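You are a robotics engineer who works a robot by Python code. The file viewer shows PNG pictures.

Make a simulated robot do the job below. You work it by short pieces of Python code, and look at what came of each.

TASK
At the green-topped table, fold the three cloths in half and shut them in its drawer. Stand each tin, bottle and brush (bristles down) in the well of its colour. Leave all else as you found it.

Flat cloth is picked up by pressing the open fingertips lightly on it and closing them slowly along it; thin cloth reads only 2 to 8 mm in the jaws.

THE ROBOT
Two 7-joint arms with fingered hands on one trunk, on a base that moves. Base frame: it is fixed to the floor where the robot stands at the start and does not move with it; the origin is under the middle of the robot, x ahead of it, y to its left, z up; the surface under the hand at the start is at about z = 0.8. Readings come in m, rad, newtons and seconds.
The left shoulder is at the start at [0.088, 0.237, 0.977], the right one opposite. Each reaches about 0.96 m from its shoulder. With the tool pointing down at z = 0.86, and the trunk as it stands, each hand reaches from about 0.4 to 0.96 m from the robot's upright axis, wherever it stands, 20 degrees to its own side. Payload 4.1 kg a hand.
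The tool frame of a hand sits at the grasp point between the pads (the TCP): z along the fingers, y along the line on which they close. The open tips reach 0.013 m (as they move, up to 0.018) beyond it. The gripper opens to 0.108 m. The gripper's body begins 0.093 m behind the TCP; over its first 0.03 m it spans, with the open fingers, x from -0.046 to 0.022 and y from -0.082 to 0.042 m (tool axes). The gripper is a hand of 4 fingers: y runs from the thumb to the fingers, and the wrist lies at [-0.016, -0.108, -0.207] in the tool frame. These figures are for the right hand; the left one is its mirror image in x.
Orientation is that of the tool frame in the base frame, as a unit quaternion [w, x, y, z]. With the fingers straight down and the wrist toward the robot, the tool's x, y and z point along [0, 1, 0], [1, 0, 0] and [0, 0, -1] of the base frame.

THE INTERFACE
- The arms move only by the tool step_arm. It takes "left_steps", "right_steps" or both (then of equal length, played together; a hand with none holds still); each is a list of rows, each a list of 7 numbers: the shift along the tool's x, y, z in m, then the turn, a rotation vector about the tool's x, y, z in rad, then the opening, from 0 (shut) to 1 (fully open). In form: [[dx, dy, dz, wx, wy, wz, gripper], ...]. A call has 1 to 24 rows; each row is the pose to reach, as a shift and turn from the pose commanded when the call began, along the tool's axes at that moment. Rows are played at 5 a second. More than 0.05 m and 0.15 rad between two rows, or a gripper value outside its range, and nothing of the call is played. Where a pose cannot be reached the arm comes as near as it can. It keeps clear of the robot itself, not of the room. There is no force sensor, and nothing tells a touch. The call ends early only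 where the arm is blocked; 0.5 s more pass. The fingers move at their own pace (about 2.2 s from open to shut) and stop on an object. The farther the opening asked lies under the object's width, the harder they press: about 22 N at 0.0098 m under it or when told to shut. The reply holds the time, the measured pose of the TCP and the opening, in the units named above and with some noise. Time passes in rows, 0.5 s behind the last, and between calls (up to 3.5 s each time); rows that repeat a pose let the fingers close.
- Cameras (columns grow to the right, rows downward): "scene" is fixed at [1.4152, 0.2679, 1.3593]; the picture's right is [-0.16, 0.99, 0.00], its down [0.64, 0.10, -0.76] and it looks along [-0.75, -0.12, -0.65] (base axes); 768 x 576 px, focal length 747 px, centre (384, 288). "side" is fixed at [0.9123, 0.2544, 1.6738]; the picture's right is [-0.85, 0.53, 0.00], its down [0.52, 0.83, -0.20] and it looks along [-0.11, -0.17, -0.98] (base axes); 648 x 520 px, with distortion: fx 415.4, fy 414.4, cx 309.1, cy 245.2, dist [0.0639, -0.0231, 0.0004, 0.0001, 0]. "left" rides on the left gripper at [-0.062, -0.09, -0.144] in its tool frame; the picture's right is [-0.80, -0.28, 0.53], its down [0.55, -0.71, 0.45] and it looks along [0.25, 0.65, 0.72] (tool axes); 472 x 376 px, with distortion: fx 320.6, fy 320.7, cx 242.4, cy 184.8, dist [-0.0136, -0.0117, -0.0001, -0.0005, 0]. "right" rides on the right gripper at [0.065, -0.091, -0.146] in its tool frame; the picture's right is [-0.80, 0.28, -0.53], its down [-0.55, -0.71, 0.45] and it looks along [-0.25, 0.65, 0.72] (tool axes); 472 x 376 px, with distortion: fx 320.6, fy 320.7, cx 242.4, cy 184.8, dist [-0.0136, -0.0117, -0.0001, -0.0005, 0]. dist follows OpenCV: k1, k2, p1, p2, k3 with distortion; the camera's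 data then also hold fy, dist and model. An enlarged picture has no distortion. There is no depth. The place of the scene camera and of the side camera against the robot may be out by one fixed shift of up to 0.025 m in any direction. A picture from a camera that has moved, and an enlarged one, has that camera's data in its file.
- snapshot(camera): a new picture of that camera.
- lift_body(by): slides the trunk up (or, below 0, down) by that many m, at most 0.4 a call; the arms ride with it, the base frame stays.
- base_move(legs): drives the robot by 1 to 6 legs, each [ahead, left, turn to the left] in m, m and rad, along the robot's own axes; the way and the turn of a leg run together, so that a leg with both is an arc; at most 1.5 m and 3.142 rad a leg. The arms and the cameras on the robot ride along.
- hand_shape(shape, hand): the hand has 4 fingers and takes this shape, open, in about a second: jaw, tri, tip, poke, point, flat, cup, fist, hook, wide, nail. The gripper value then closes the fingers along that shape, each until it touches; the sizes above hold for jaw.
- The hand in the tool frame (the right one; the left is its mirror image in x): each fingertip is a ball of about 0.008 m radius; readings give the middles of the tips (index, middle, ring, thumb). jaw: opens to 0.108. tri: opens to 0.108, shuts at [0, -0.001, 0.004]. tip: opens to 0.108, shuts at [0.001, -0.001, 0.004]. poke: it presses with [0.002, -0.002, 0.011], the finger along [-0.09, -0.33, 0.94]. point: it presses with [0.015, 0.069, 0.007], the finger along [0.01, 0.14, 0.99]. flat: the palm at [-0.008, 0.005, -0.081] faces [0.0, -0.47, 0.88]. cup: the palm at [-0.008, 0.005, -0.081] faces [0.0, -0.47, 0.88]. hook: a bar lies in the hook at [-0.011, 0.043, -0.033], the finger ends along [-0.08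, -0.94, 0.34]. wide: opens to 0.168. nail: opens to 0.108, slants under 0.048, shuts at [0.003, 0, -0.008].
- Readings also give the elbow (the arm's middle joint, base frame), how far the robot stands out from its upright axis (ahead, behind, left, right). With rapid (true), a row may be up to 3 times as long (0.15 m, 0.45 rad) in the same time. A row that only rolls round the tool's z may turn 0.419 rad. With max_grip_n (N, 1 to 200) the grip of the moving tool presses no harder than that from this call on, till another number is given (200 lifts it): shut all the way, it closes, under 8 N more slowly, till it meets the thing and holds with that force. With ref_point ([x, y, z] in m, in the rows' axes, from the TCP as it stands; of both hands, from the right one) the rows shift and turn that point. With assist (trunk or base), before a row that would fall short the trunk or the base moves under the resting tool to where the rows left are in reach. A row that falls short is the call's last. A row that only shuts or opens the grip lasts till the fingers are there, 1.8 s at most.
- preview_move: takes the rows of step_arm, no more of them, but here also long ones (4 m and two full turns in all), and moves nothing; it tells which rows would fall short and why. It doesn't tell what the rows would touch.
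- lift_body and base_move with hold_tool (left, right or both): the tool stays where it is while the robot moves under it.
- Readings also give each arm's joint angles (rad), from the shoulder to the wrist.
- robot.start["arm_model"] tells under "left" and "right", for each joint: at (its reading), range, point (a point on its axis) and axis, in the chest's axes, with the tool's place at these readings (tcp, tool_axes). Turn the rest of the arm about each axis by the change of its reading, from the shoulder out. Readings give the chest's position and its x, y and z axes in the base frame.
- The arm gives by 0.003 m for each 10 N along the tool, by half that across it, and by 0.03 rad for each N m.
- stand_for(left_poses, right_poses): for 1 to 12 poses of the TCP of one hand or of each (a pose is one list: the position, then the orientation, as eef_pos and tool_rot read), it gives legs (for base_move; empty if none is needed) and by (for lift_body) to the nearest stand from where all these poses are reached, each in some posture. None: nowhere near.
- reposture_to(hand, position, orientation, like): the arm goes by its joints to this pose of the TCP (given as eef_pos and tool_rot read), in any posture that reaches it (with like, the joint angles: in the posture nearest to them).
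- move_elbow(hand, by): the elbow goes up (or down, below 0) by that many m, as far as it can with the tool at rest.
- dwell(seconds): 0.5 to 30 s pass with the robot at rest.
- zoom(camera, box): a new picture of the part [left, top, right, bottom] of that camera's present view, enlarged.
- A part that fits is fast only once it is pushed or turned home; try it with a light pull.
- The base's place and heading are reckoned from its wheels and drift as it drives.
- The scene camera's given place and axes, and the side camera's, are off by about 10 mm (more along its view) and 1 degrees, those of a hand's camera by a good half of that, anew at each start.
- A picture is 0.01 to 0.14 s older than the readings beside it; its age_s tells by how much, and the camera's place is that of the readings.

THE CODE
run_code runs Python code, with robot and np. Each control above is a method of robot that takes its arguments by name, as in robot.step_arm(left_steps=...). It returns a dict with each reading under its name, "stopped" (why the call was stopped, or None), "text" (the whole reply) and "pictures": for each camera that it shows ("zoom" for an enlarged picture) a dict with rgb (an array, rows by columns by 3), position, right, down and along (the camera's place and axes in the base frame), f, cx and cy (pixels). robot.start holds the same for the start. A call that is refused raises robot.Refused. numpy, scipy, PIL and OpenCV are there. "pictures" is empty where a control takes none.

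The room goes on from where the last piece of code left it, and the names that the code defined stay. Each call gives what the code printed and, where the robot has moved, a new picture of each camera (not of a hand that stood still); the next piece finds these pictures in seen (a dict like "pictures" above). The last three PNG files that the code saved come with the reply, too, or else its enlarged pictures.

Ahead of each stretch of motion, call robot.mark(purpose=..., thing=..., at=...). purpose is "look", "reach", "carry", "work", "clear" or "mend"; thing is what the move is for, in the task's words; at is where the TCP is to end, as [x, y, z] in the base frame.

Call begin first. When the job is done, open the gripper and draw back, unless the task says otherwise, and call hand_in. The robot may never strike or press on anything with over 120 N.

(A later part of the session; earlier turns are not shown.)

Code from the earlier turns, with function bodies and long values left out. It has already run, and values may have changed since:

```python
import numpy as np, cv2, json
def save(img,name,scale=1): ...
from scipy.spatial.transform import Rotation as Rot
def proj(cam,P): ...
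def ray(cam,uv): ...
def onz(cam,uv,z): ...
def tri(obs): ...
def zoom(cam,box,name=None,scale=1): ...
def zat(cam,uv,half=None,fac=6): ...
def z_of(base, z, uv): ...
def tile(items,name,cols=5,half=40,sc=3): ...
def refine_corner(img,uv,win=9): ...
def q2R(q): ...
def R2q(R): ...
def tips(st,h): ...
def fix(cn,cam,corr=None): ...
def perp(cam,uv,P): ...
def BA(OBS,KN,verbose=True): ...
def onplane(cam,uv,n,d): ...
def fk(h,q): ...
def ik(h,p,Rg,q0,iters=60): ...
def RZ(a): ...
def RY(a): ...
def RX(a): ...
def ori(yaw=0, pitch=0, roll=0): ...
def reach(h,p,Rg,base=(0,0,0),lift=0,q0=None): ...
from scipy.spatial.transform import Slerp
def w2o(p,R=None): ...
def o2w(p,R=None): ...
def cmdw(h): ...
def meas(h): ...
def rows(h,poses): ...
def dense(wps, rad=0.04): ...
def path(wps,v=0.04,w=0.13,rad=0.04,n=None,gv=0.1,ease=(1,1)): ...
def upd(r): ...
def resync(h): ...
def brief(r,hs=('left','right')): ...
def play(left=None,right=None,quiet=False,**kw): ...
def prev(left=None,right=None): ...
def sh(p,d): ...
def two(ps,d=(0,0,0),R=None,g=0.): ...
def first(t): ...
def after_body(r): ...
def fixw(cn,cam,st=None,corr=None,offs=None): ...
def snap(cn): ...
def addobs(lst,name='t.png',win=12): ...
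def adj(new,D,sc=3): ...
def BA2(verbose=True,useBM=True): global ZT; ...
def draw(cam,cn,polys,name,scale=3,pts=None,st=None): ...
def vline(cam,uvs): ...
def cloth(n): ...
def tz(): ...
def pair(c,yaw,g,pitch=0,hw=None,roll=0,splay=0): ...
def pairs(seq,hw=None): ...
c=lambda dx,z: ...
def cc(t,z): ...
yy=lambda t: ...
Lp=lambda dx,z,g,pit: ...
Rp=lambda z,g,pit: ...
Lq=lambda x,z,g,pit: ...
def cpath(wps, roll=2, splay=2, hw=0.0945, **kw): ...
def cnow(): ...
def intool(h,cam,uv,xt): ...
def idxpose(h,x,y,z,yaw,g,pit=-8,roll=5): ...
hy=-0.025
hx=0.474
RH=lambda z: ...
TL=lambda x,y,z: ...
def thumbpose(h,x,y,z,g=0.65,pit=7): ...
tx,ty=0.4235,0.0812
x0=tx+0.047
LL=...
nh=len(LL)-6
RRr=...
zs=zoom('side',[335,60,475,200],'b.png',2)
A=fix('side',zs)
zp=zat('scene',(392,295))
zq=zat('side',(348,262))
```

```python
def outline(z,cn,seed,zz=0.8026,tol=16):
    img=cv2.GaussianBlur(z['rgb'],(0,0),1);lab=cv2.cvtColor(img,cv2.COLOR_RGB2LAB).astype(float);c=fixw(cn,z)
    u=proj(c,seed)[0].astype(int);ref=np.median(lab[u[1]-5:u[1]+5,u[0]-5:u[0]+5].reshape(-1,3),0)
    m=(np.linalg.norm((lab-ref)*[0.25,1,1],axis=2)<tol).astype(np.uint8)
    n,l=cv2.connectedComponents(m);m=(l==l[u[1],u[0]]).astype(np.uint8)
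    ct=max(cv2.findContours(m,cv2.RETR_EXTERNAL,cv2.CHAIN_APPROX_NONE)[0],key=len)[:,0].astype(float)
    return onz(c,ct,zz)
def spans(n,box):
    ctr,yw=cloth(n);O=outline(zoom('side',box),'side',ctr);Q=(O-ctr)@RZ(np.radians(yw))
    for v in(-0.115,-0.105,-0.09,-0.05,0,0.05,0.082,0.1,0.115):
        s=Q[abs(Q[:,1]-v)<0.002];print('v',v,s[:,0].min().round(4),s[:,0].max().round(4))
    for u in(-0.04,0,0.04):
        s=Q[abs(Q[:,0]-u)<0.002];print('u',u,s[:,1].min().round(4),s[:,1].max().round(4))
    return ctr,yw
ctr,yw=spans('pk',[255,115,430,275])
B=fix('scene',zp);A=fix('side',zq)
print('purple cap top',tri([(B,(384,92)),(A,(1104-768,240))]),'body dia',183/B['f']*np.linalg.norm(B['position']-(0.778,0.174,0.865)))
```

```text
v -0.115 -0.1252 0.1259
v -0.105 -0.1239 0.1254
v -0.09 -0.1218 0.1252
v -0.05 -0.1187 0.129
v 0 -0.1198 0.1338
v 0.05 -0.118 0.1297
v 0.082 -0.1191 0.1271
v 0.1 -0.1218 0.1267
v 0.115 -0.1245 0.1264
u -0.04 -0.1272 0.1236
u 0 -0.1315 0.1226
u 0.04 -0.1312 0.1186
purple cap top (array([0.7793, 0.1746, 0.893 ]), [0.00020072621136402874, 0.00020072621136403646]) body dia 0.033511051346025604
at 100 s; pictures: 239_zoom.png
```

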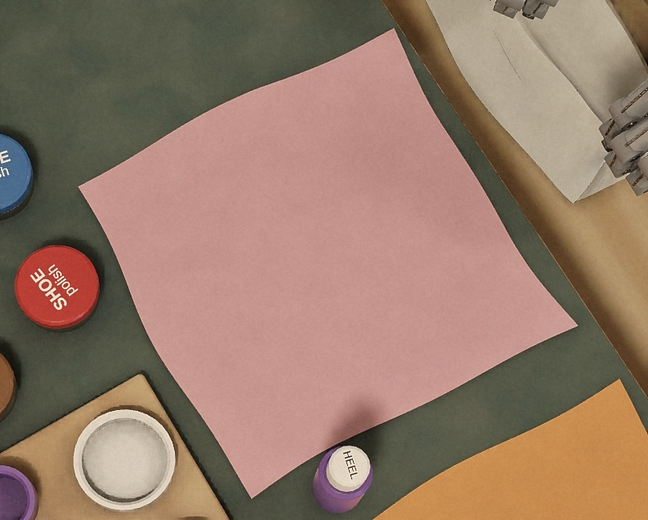

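```python
def pinch_plan(ctr,yw,vc,hw,uL,uR,g0=0.58,zp=0.8085):
    Q=RZ(np.radians(yw));out={}
    for h,s,u in(('left',1,uL),('right',-1,uR)):
        c=np.array([ctr[0],ctr[1],0])+Q@np.array([u,vc+s*hw,0]);R=ori(yw-3*s,2,4*s);f=RZ(np.radians(yw-3*s))@np.array([1.,0,0])
        at=lambda d,z,g,c=c,R=R,f=f:(c+f*d+(0,0,z),R,g)
        close=[at(min(0.054*(g0-g),0.054*g0-0.003),zp,g) for g in np.linspace(g0,0,14)[1:]]
        out[h]=dict(hover=at(0,0.84,g0),press=at(0,zp,g0),close=close)
    return out
PP=pinch_plan(ctr,yw,-0.012,0.094,0.003,0.001)
robot.mark(purpose='reach',thing='pink cloth',at=[float(ctr[0]),float(ctr[1]-0.012),0.8085])
D={}
for h in PP:
    hv=PP[h]['hover'];c0=cmdw(h)
    D[h]=path([c0,((c0[0][0]+0.03,hv[0][1]*0.3+c0[0][1]*0.7,0.86),Slerp([0,1],Rot.from_matrix([c0[1],hv[1]]))(0.4).as_matrix(),0.58),(hv[0]+(-0.01,0,0.015),hv[1],0.58),(hv[0]+(0,0,-0.012),hv[1],0.58),PP[h]['press']],v=[0.03,0.042,0.02,0.008],rad=[0.03,0.03,0.008],n=15)
print(first(prev(**D)),first(prev(**{h:PP[h]['close'] for h in PP})))
r=play(**D);tz()
robot.mark(purpose='work',thing='pink cloth',at=[float(ctr[0])+0.028,float(ctr[1]-0.012),0.8085])
r=play(**{h:PP[h]['close'] for h in PP});tz()
zs=zoom('side',[255,115,430,275],'b.png',2)
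zl=zoom('left',[180,180,330,320]);zr=zoom('right',[180,180,330,320]);save(np.hstack([zl['rgb'],zr['rgb']]),'c.png',1.5)
```

```text
every row is in reach every row is in reach
t 103.2 stopped None base [-0.0908, -0.1188, 0.001] chest z 1.1382
  left [0.7044 0.1164 0.8137] err [-0.0009  0.0004  0.0052] rot err [-0.    -0.004 -0.001] w 0.0611 elbow [0.294, 0.313, 0.997] q [0.923, 0.744, -0.935, 1.494, 0.634, -1.115, 0.808]
  right [ 0.6917 -0.0711  0.8134] err [-0.0006  0.0005  0.0049] rot err [-0.004  0.004 -0.002] w 0.063 elbow [0.386, -0.319, 1.14] q [1.55, 0.288, -1.595, 0.88, -2.047, 0.988, -2.007]
left tips z [0.8102, 0.812, 0.817, 0.8104] [[-0.0085, 0.0394, 0.0044], [0.0096, 0.0389, 0.0039], [0.0289, 0.0388, 0.0002], [0.0042, -0.0382, 0.0021]]
right tips z [0.8103, 0.8121, 0.8159, 0.8099] [[0.0078, 0.0395, 0.0038], [-0.0096, 0.0399, 0.0033], [-0.0285, 0.0402, 0.0008], [-0.004, -0.0402, 0.0025]]
t 106.5 stopped None base [-0.0908, -0.1188, 0.001] chest z 1.1381
  left [0.7324 0.1145 0.8128] err [-0.001   0.0017  0.0043] rot err [-0.    -0.007  0.001] w 0.0058 elbow [0.31, 0.291, 1.002] q [0.97, 0.691, -0.942, 1.36, 0.658, -1.068, 0.754]
  right [ 0.7199 -0.0718  0.8113] err [-0.0007 -0.0001  0.0028] rot err [-0.002 -0.003 -0.002] w 0.0083 elbow [0.383, -0.3, 1.126] q [1.529, 0.227, -1.566, 0.7, -2.014, 0.937, -2.14]
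left tips z [0.8086, 0.8127, 0.8152, 0.8147] [[-0.0086, 0.0098, 0.004], [0.0097, 0.0062, 0.001], [0.0271, 0.007, -0.0002], [-0.0034, 0.0029, -0.002]]
right tips z [0.8089, 0.8098, 0.8124, 0.8105] [[0.0082, 0.0062, 0.0021], [-0.0103, 0.006, 0.0025], [-0.0273, 0.0057, 0.0011], [0.0015, -0.007, 0.0004]]
at 107 s; pictures: scene, right, left, side, b.png, c.png
```

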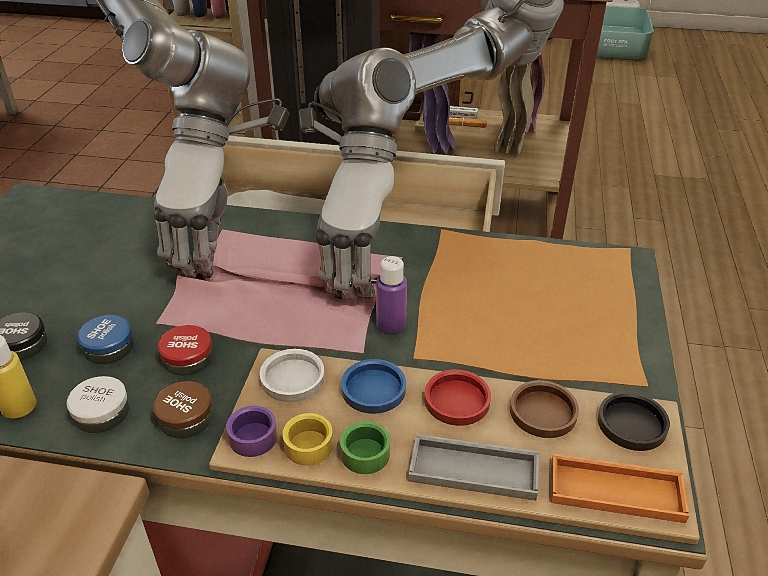

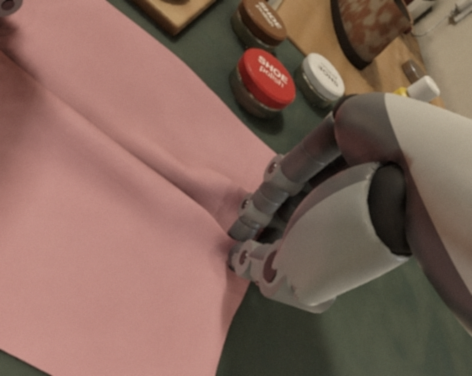

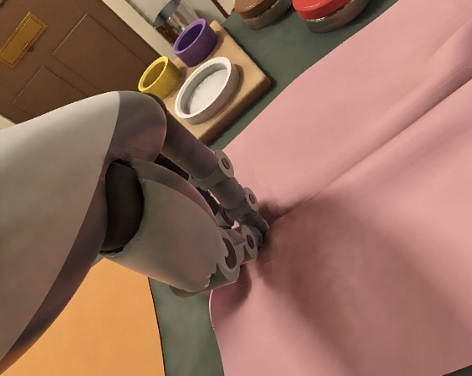

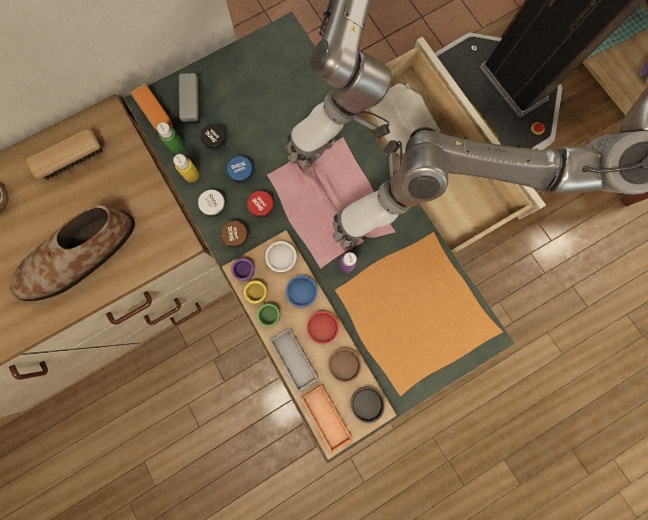

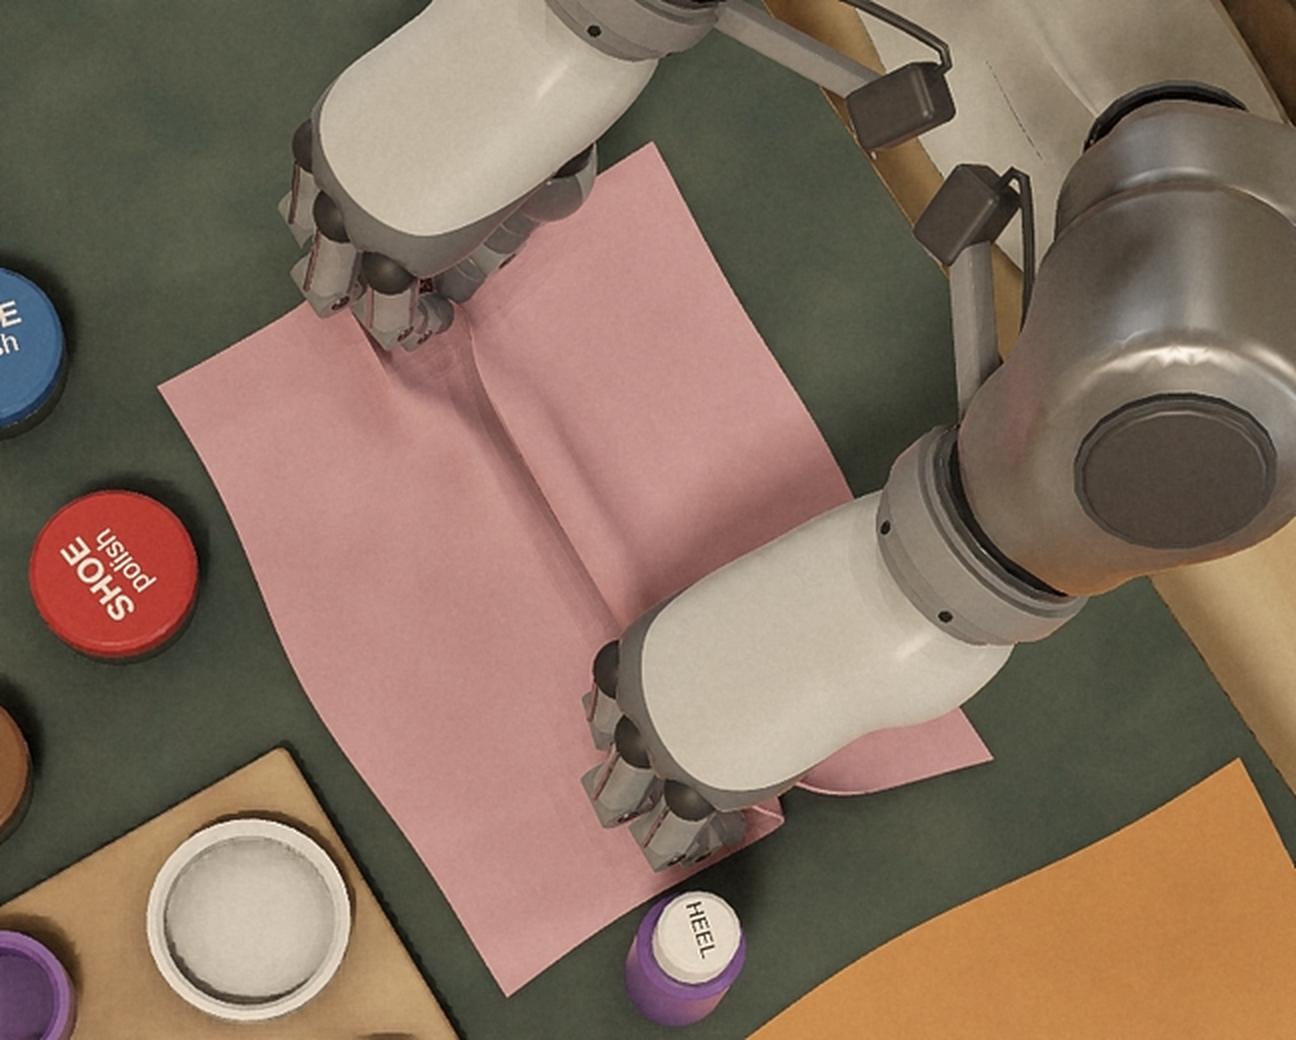

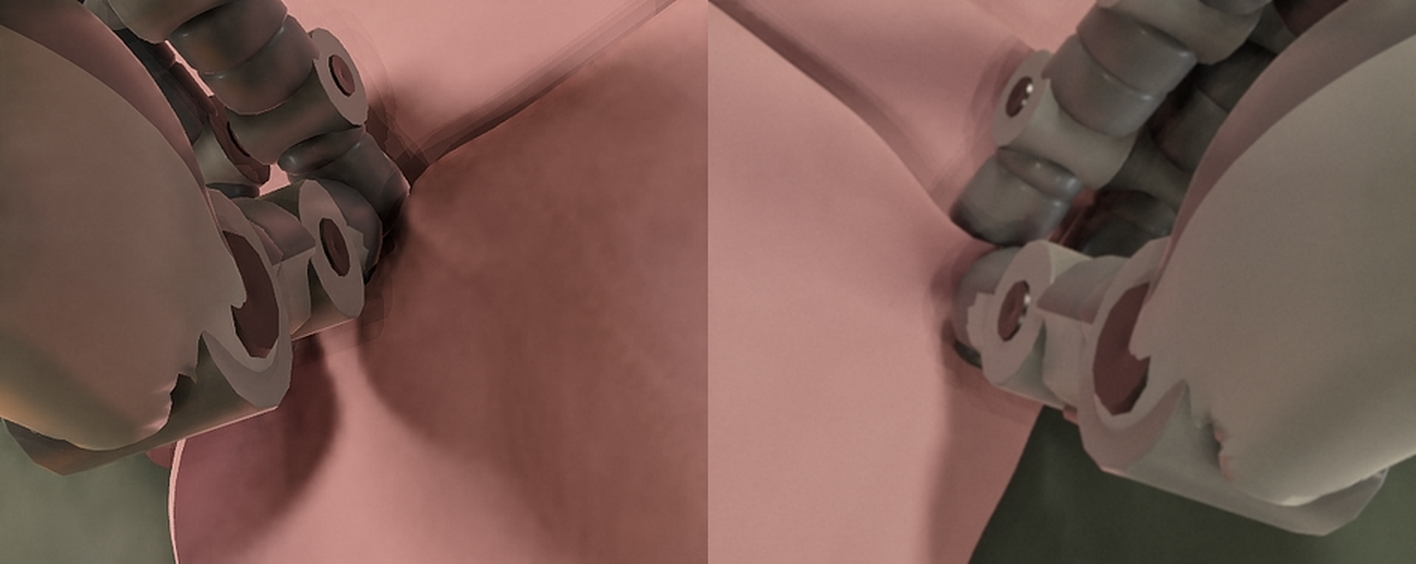

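```python
print(robot.preview_move(left_steps=[[0,0,0,0,0,0,0]],right_steps=[[0,0,0,0,0,0,0]])['text'])
A=fix('side',zs);cs=onz(A,np.array([(654,142),(993,759),(507,997),(158,387)])/2,0.8026);print(cs)
robot.mark(purpose='mend',thing='pink cloth',at=[float(ctr[0])+0.012,float(ctr[1]-0.012),0.8085])
Q=RZ(np.radians(yw))
def hp(h,u,z,g,pit,v=None):
    s=1 if h=='left' else -1;v=(-0.012+s*0.094) if v is None else v
    return (np.array([ctr[0],ctr[1],z])+Q@np.array([u,v,0]),ori(yw-3*s,pit,4*s),g)
def unow(h): return float(((cmdw(h)[0]-ctr)@Q)[0]),float(((cmdw(h)[0]-ctr)@Q)[1])
D={}
for h in('left','right'):
    u0,v0=unow(h);print(h,u0,v0);c0=cmdw(h)
    D[h]=[(c0[0],c0[1],0.06)]+[hp(h,u0-0.054*(g-0.06),0.8085,g,2.5,v0) for g in(0.11,0.16,0.21,0.26,0.31,0.35,0.35)]
r=play(**D);tz()
zs=zoom('side',[255,115,430,275],'b.png',2)
zl=zoom('left',[180,180,330,320]);zr=zoom('right',[180,180,330,320]);save(np.hstack([zl['rgb'],zr['rgb']]),'c.png',1.5)
zc=zoom('scene',[150,200,420,360],'a.png',1.7)
```

```text
every row is in reach
left fingertips at the last pose, as now bent (base frame): [[0.74, 0.106, 0.807], [0.737, 0.125, 0.811], [0.739, 0.142, 0.813], [0.733, 0.112, 0.813]]
right fingertips at the last pose, as now bent (base frame): [[0.725, -0.062, 0.807], [0.725, -0.079, 0.808], [0.722, -0.096, 0.812], [0.712, -0.068, 0.809]]
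[[ 0.6225 -0.0791  0.8026]
 [ 0.6472  0.1694  0.8026]
 [ 0.8292  0.1511  0.8026]
 [ 0.8179 -0.0935  0.8026]]
left 0.03128118842424955 0.08051784571919988
right 0.029281188424249635 -0.10451784571919982
t 108.9 stopped None base [-0.0908, -0.1188, 0.001] chest z 1.1371
  left [0.7174 0.1138 0.8138] err [-0.0004  0.      0.0053] rot err [-0.001 -0.002 -0.002] w 0.0419 elbow [0.302, 0.305, 1.001] q [0.951, 0.728, -0.953, 1.443, 0.644, -1.089, 0.799]
  right [ 0.7052 -0.0702  0.814 ] err [0.0002 0.0006 0.0055] rot err [-0.004 -0.002 -0.001] w 0.0419 elbow [0.385, -0.311, 1.136] q [1.548, 0.265, -1.59, 0.815, -2.042, 0.963, -2.046]
left tips z [0.8103, 0.8114, 0.8165, 0.8106] [[-0.0079, 0.0246, 0.0041], [0.0092, 0.025, 0.0042], [0.0274, 0.0233, 0.0003], [0.0038, -0.0315, 0.002]]
right tips z [0.8105, 0.8119, 0.8172, 0.8104] [[0.009, 0.0251, 0.004], [-0.0095, 0.0256, 0.004], [-0.0267, 0.0264, 0.0], [-0.0029, -0.0323, 0.0024]]
at 110 s; pictures: scene, right, left, side, b.png, c.png, a.png
```

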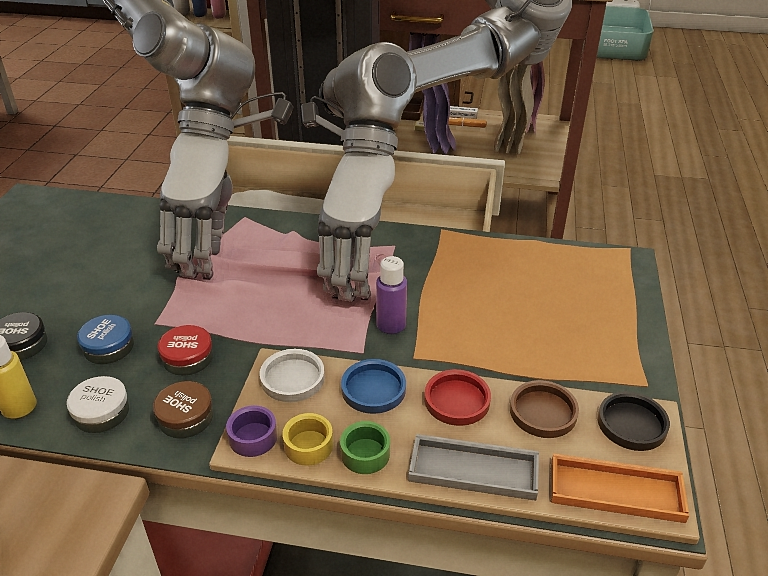

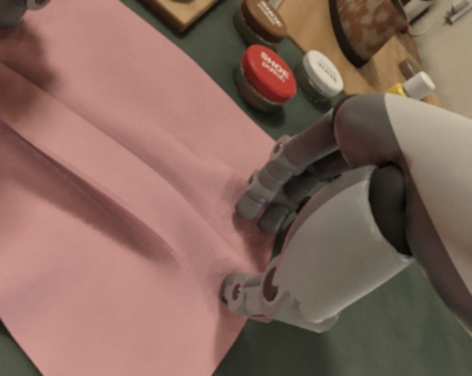

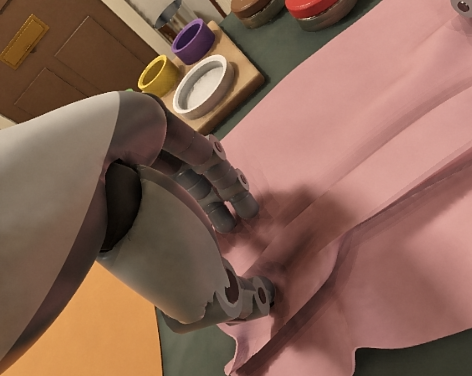

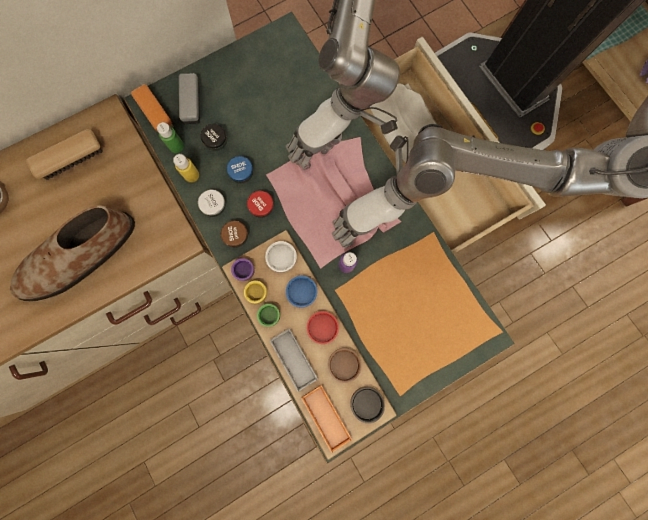

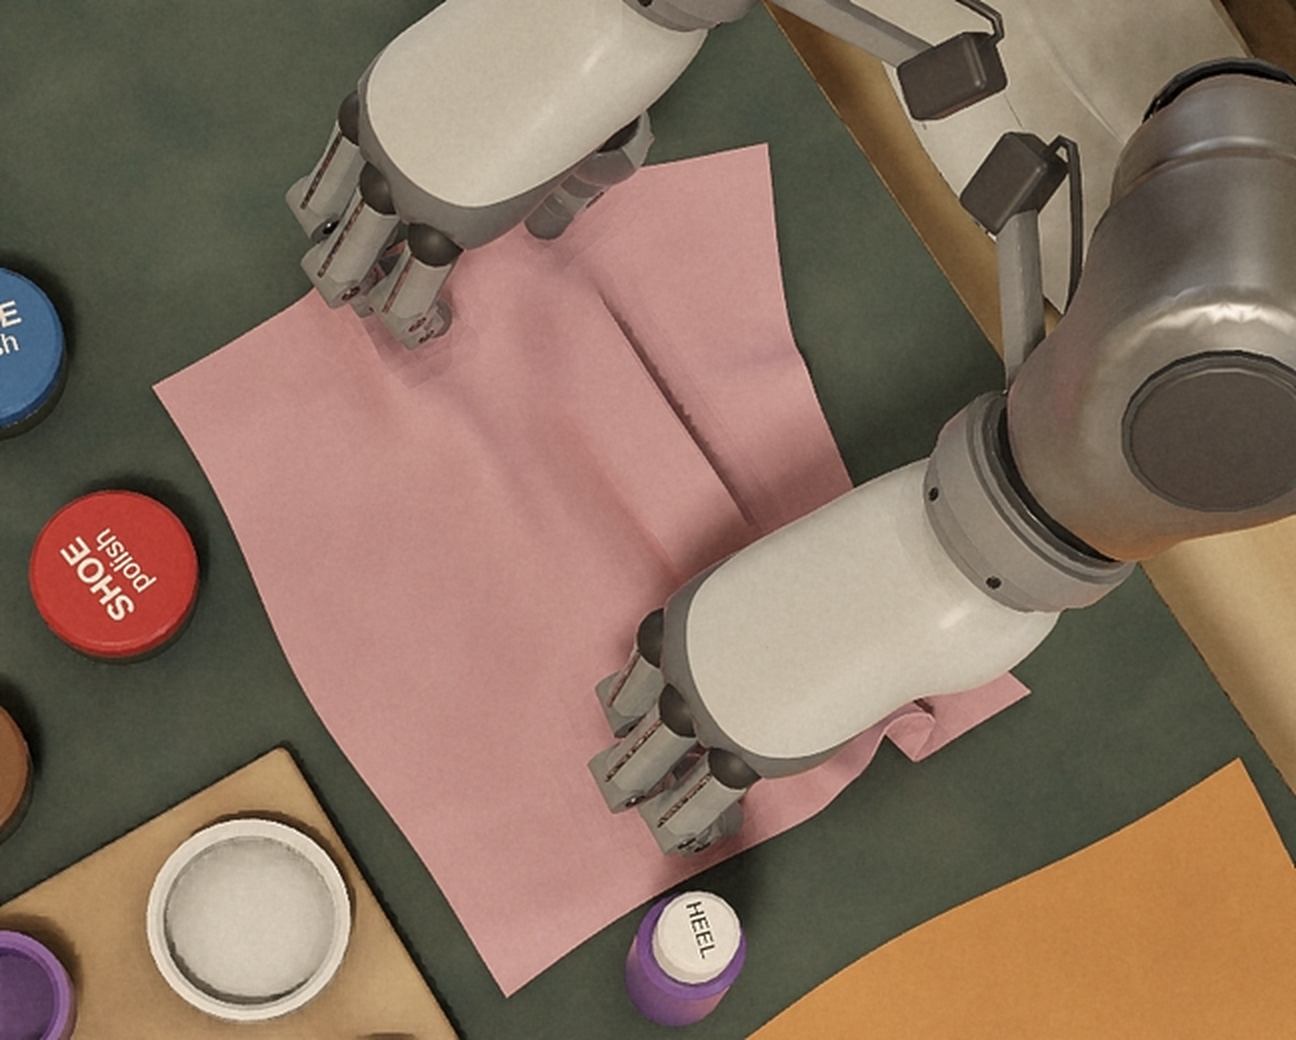

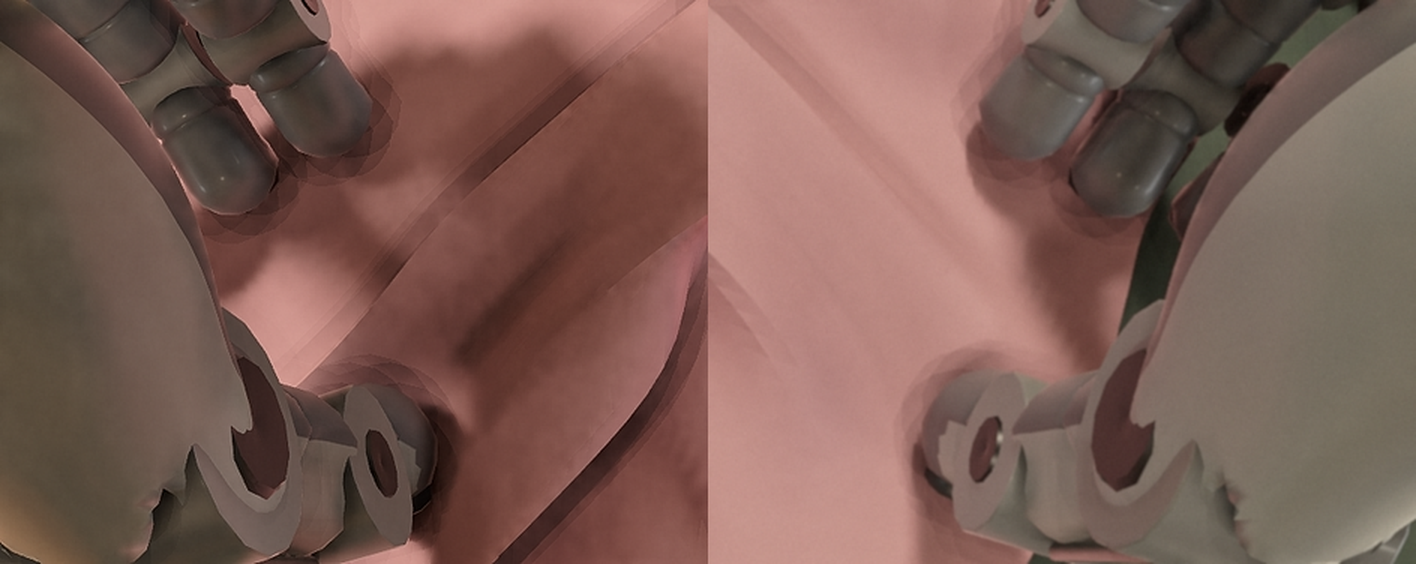

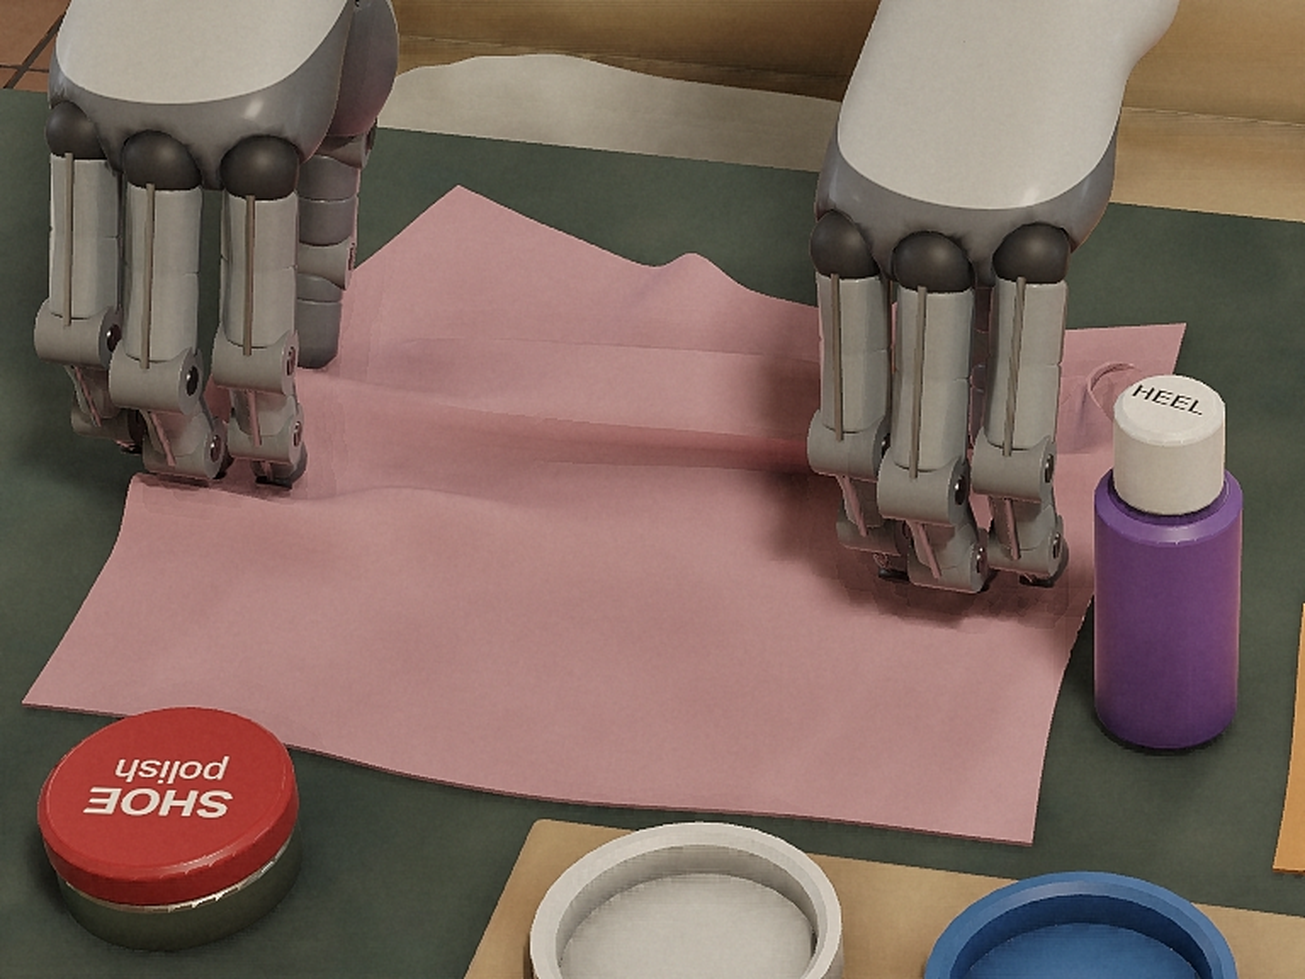

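```python
D={};UV={}
for h in('left','right'):
    u0,v0=unow(h);UV[h]=(u0,v0)
    D[h]=[hp(h,u0,0.8085,0.35,0.5,v0),hp(h,u0,0.808,0.35,-1.0,v0)]+[hp(h,u0-0.054*(0.35-g),0.808,g,-1.0-3*(0.35-g),v0) for g in(0.31,0.27,0.23,0.19,0.16)]
r=play(**D);tz()
zs=zoom('side',[255,115,430,275],'b.png',2)
zl=zoom('left',[180,180,330,320]);zr=zoom('right',[180,180,330,320]);save(np.hstack([zl['rgb'],zr['rgb']]),'c.png',1.5)
zc=zoom('scene',[150,200,420,360],'a.png',1.7)
```

```text
t 111.8 stopped None base [-0.0908, -0.1188, 0.001] chest z 1.1371
  left [0.7081 0.1152 0.8129] err [0.0006 0.0008 0.0049] rot err [-0.004 -0.009  0.001] w 0.0186 elbow [0.305, 0.304, 1.007] q [0.967, 0.731, -0.953, 1.445, 0.71, -1.141, 0.773]
  right [ 0.697  -0.0703  0.8131] err [ 0.0023 -0.0001  0.0051] rot err [-0.001 -0.014 -0.006] w 0.0154 elbow [0.385, -0.311, 1.134] q [1.541, 0.264, -1.567, 0.794, -1.984, 0.993, -2.107]
left tips z [0.8091, 0.8101, 0.8142, 0.8138] [[-0.0082, 0.0149, 0.003], [0.0107, 0.0147, 0.0033], [0.0266, 0.0137, 0.0002], [-0.0021, -0.0042, -0.001]]
right tips z [0.8081, 0.81, 0.815, 0.8139] [[0.0081, 0.0151, 0.0042], [-0.0105, 0.014, 0.0037], [-0.0271, 0.013, -0.0002], [0.0026, -0.0011, -0.001]]
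at 112 s; pictures: scene, right, left, side, b.png, c.png, a.png
```

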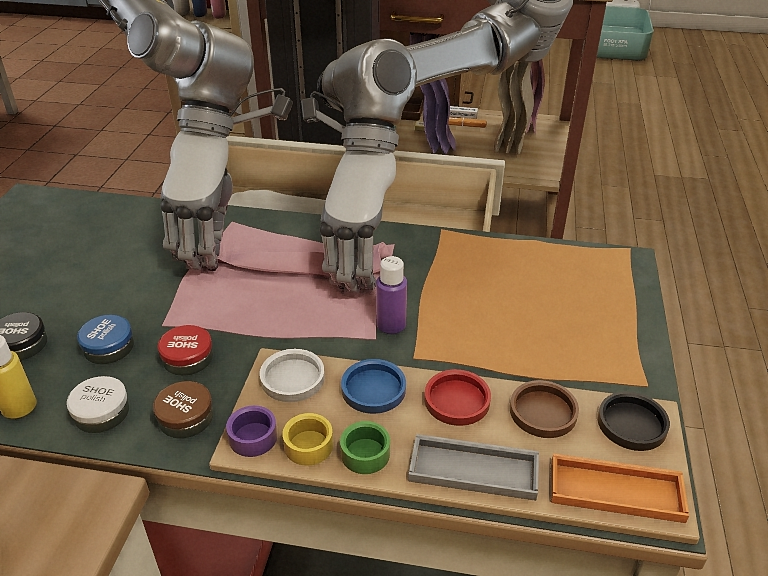

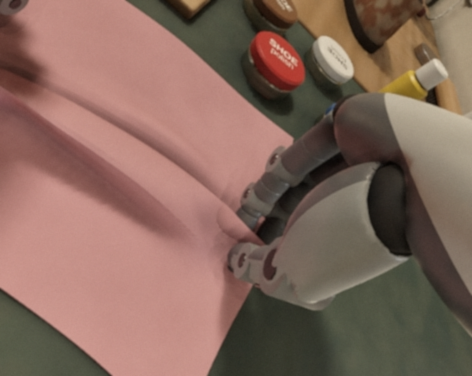

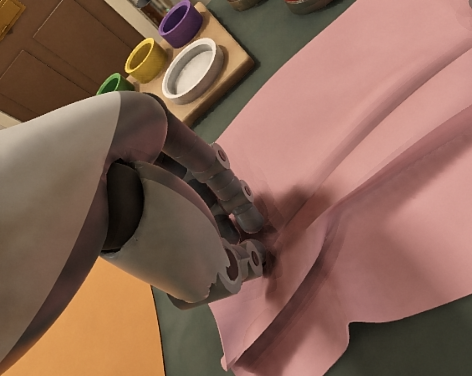

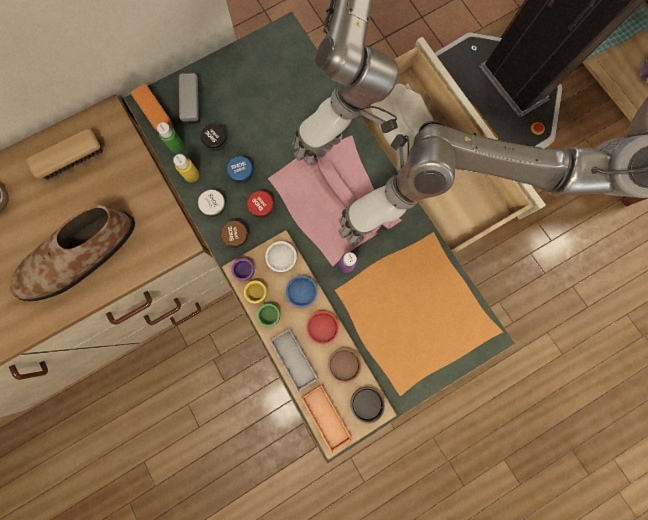

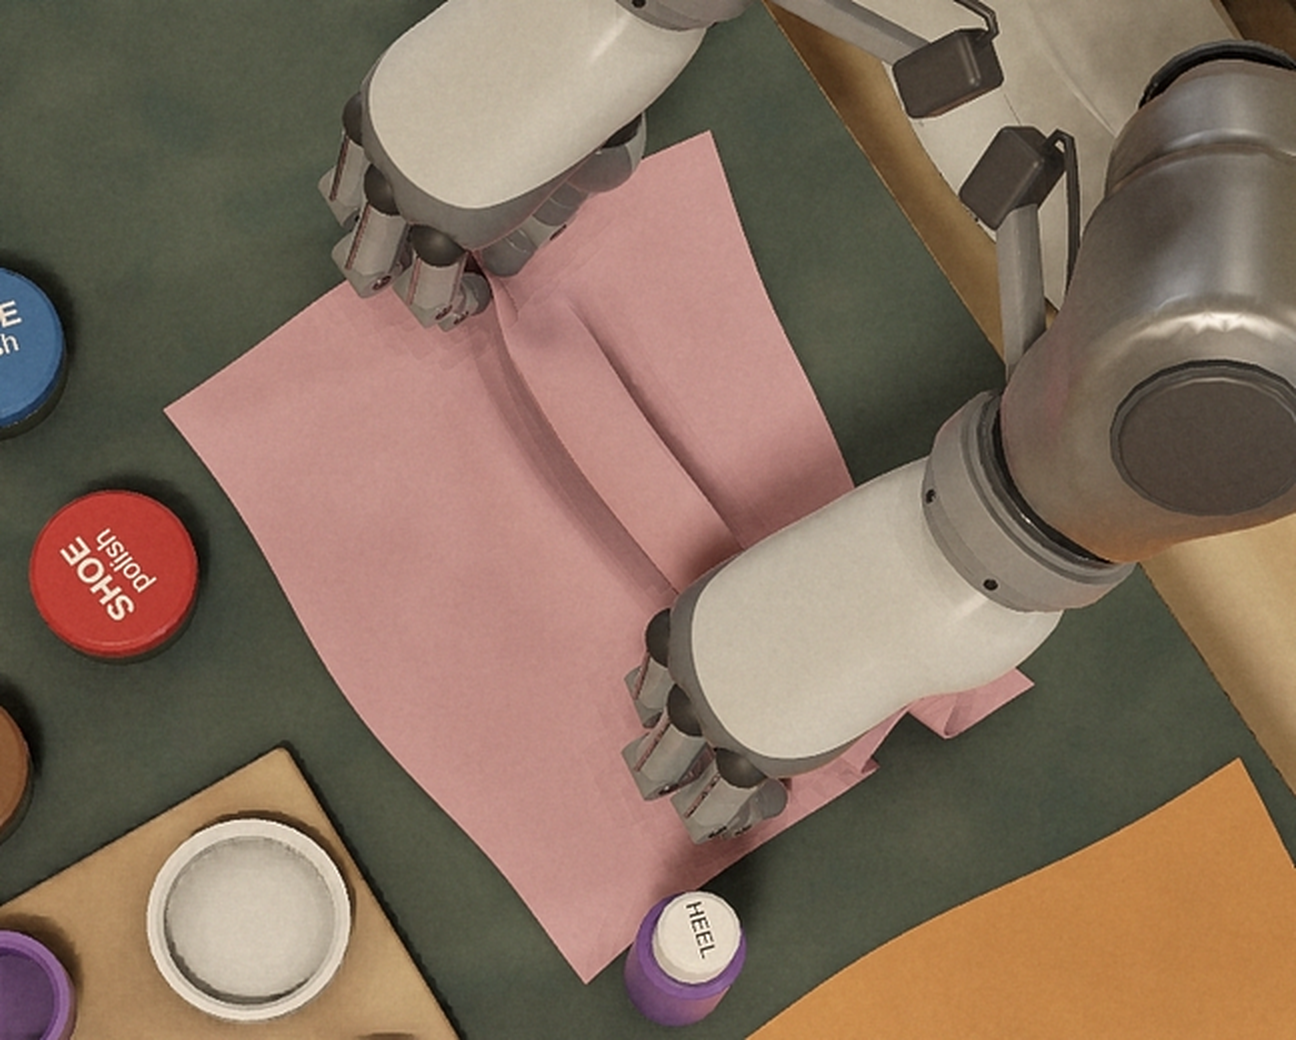

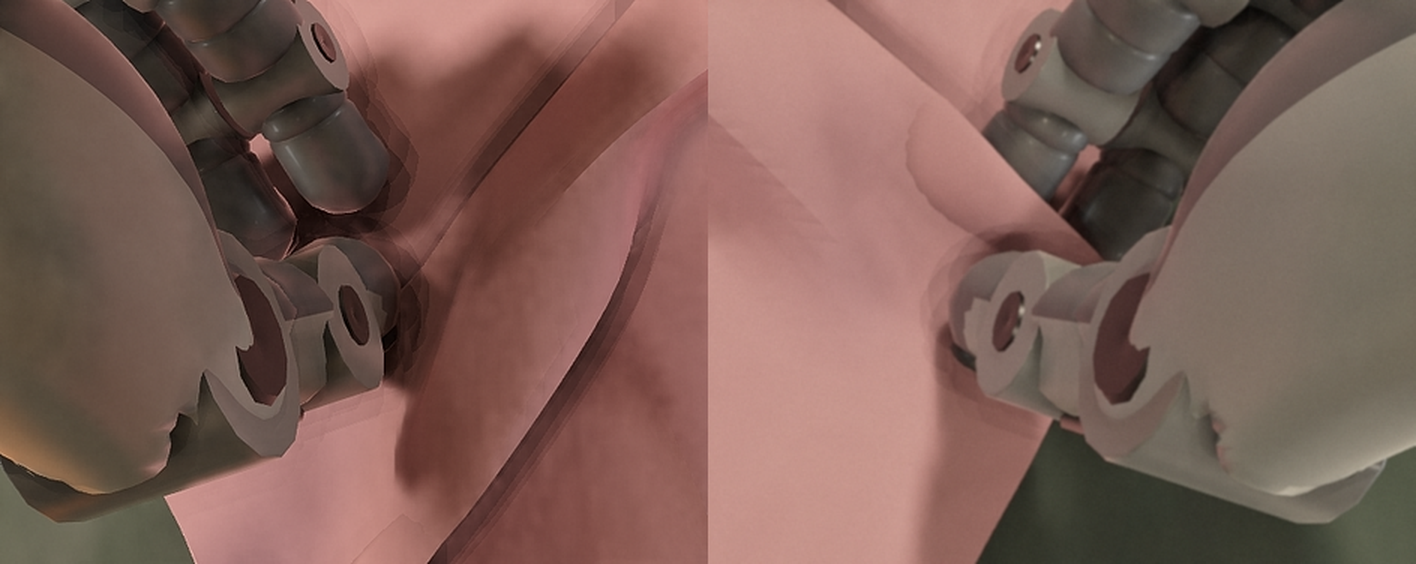

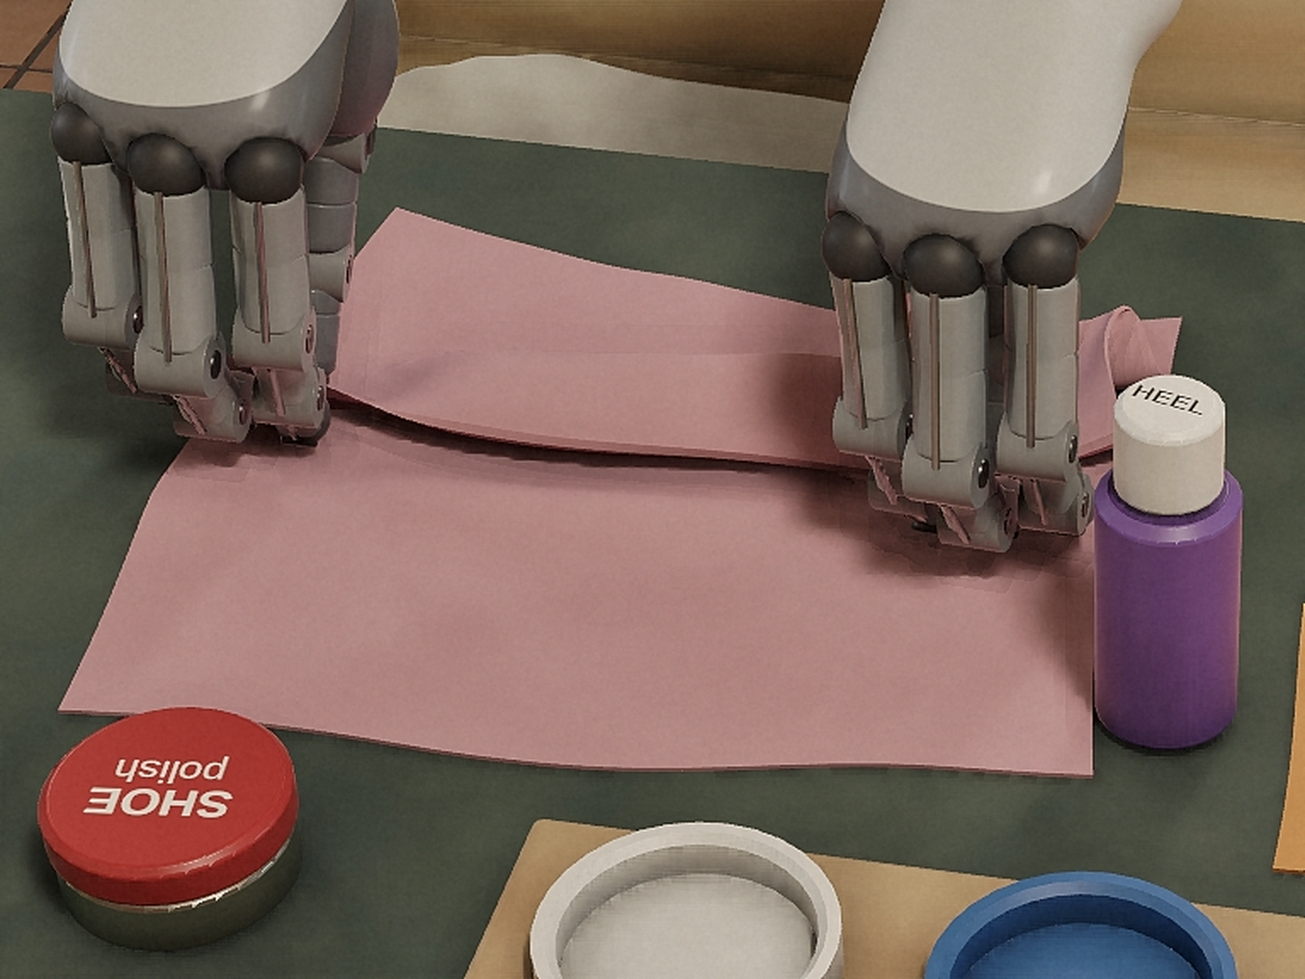

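```python
uR,vR=unow('right');uL,vL=unow('left');print(uR,uL)
cr=cmdw('right');cl=cmdw('left')
RRr=[hp('right',uR,0.8085,0.1,-0.5,vR),hp('right',uR,0.809,0.04,0.5,vR),hp('right',uR,0.8095,0.0,1.0,vR)]
LL=[hp('left',uL,0.814,0.16,-1.5,vL),hp('left',uL-0.002,0.820,0.24,-1.5,vL),hp('left',uL-0.006,0.822,0.32,-1.5,vL),hp('left',uL-0.009,0.822,0.36,-1.5,vL),hp('left',uL-0.009,0.822,0.36,-1.5,vL)]
r=play(left=LL,right=RRr);tz()
zs=zoom('side',[255,115,430,275],'b.png',2)
zl=zoom('left',[180,160,380,376]);zr=zoom('right',[180,180,330,320]);save(np.hstack([zl['rgb'],zr['rgb']]),'c.png',1.5)
zc=zoom('scene',[150,200,420,360],'a.png',1.7)
```

```text
0.0033611884242500333 0.005361188424249939
t 113.7 stopped None base [-0.0908, -0.1188, 0.001] chest z 1.137
  left [0.6977 0.1155 0.8241] err [-0.0009  0.0006  0.0021] rot err [-0.002 -0.001  0.001] w 0.0406 elbow [0.301, 0.313, 1.01] q [0.962, 0.756, -0.941, 1.504, 0.717, -1.182, 0.787]
  right [ 0.6954 -0.0705  0.8126] err [ 0.0007 -0.0003  0.0031] rot err [ 0.    -0.004  0.001] w 0.0102 elbow [0.386, -0.318, 1.138] q [1.548, 0.283, -1.59, 0.853, -2.026, 0.979, -2.04]
left tips z [0.8182, 0.8202, 0.8254, 0.8222] [[-0.009, 0.0266, 0.0046], [0.0103, 0.0272, 0.0039], [0.0282, 0.0286, -0.0001], [0.0026, -0.0277, 0.0028]]
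right tips z [0.8092, 0.8112, 0.8149, 0.8135] [[0.009, 0.0135, 0.0031], [-0.0114, 0.0107, 0.0024], [-0.0273, 0.0083, -0.0002], [0.0034, 0.0004, -0.0011]]
at 114 s; pictures: scene, left, side, b.png, c.png, a.png
```

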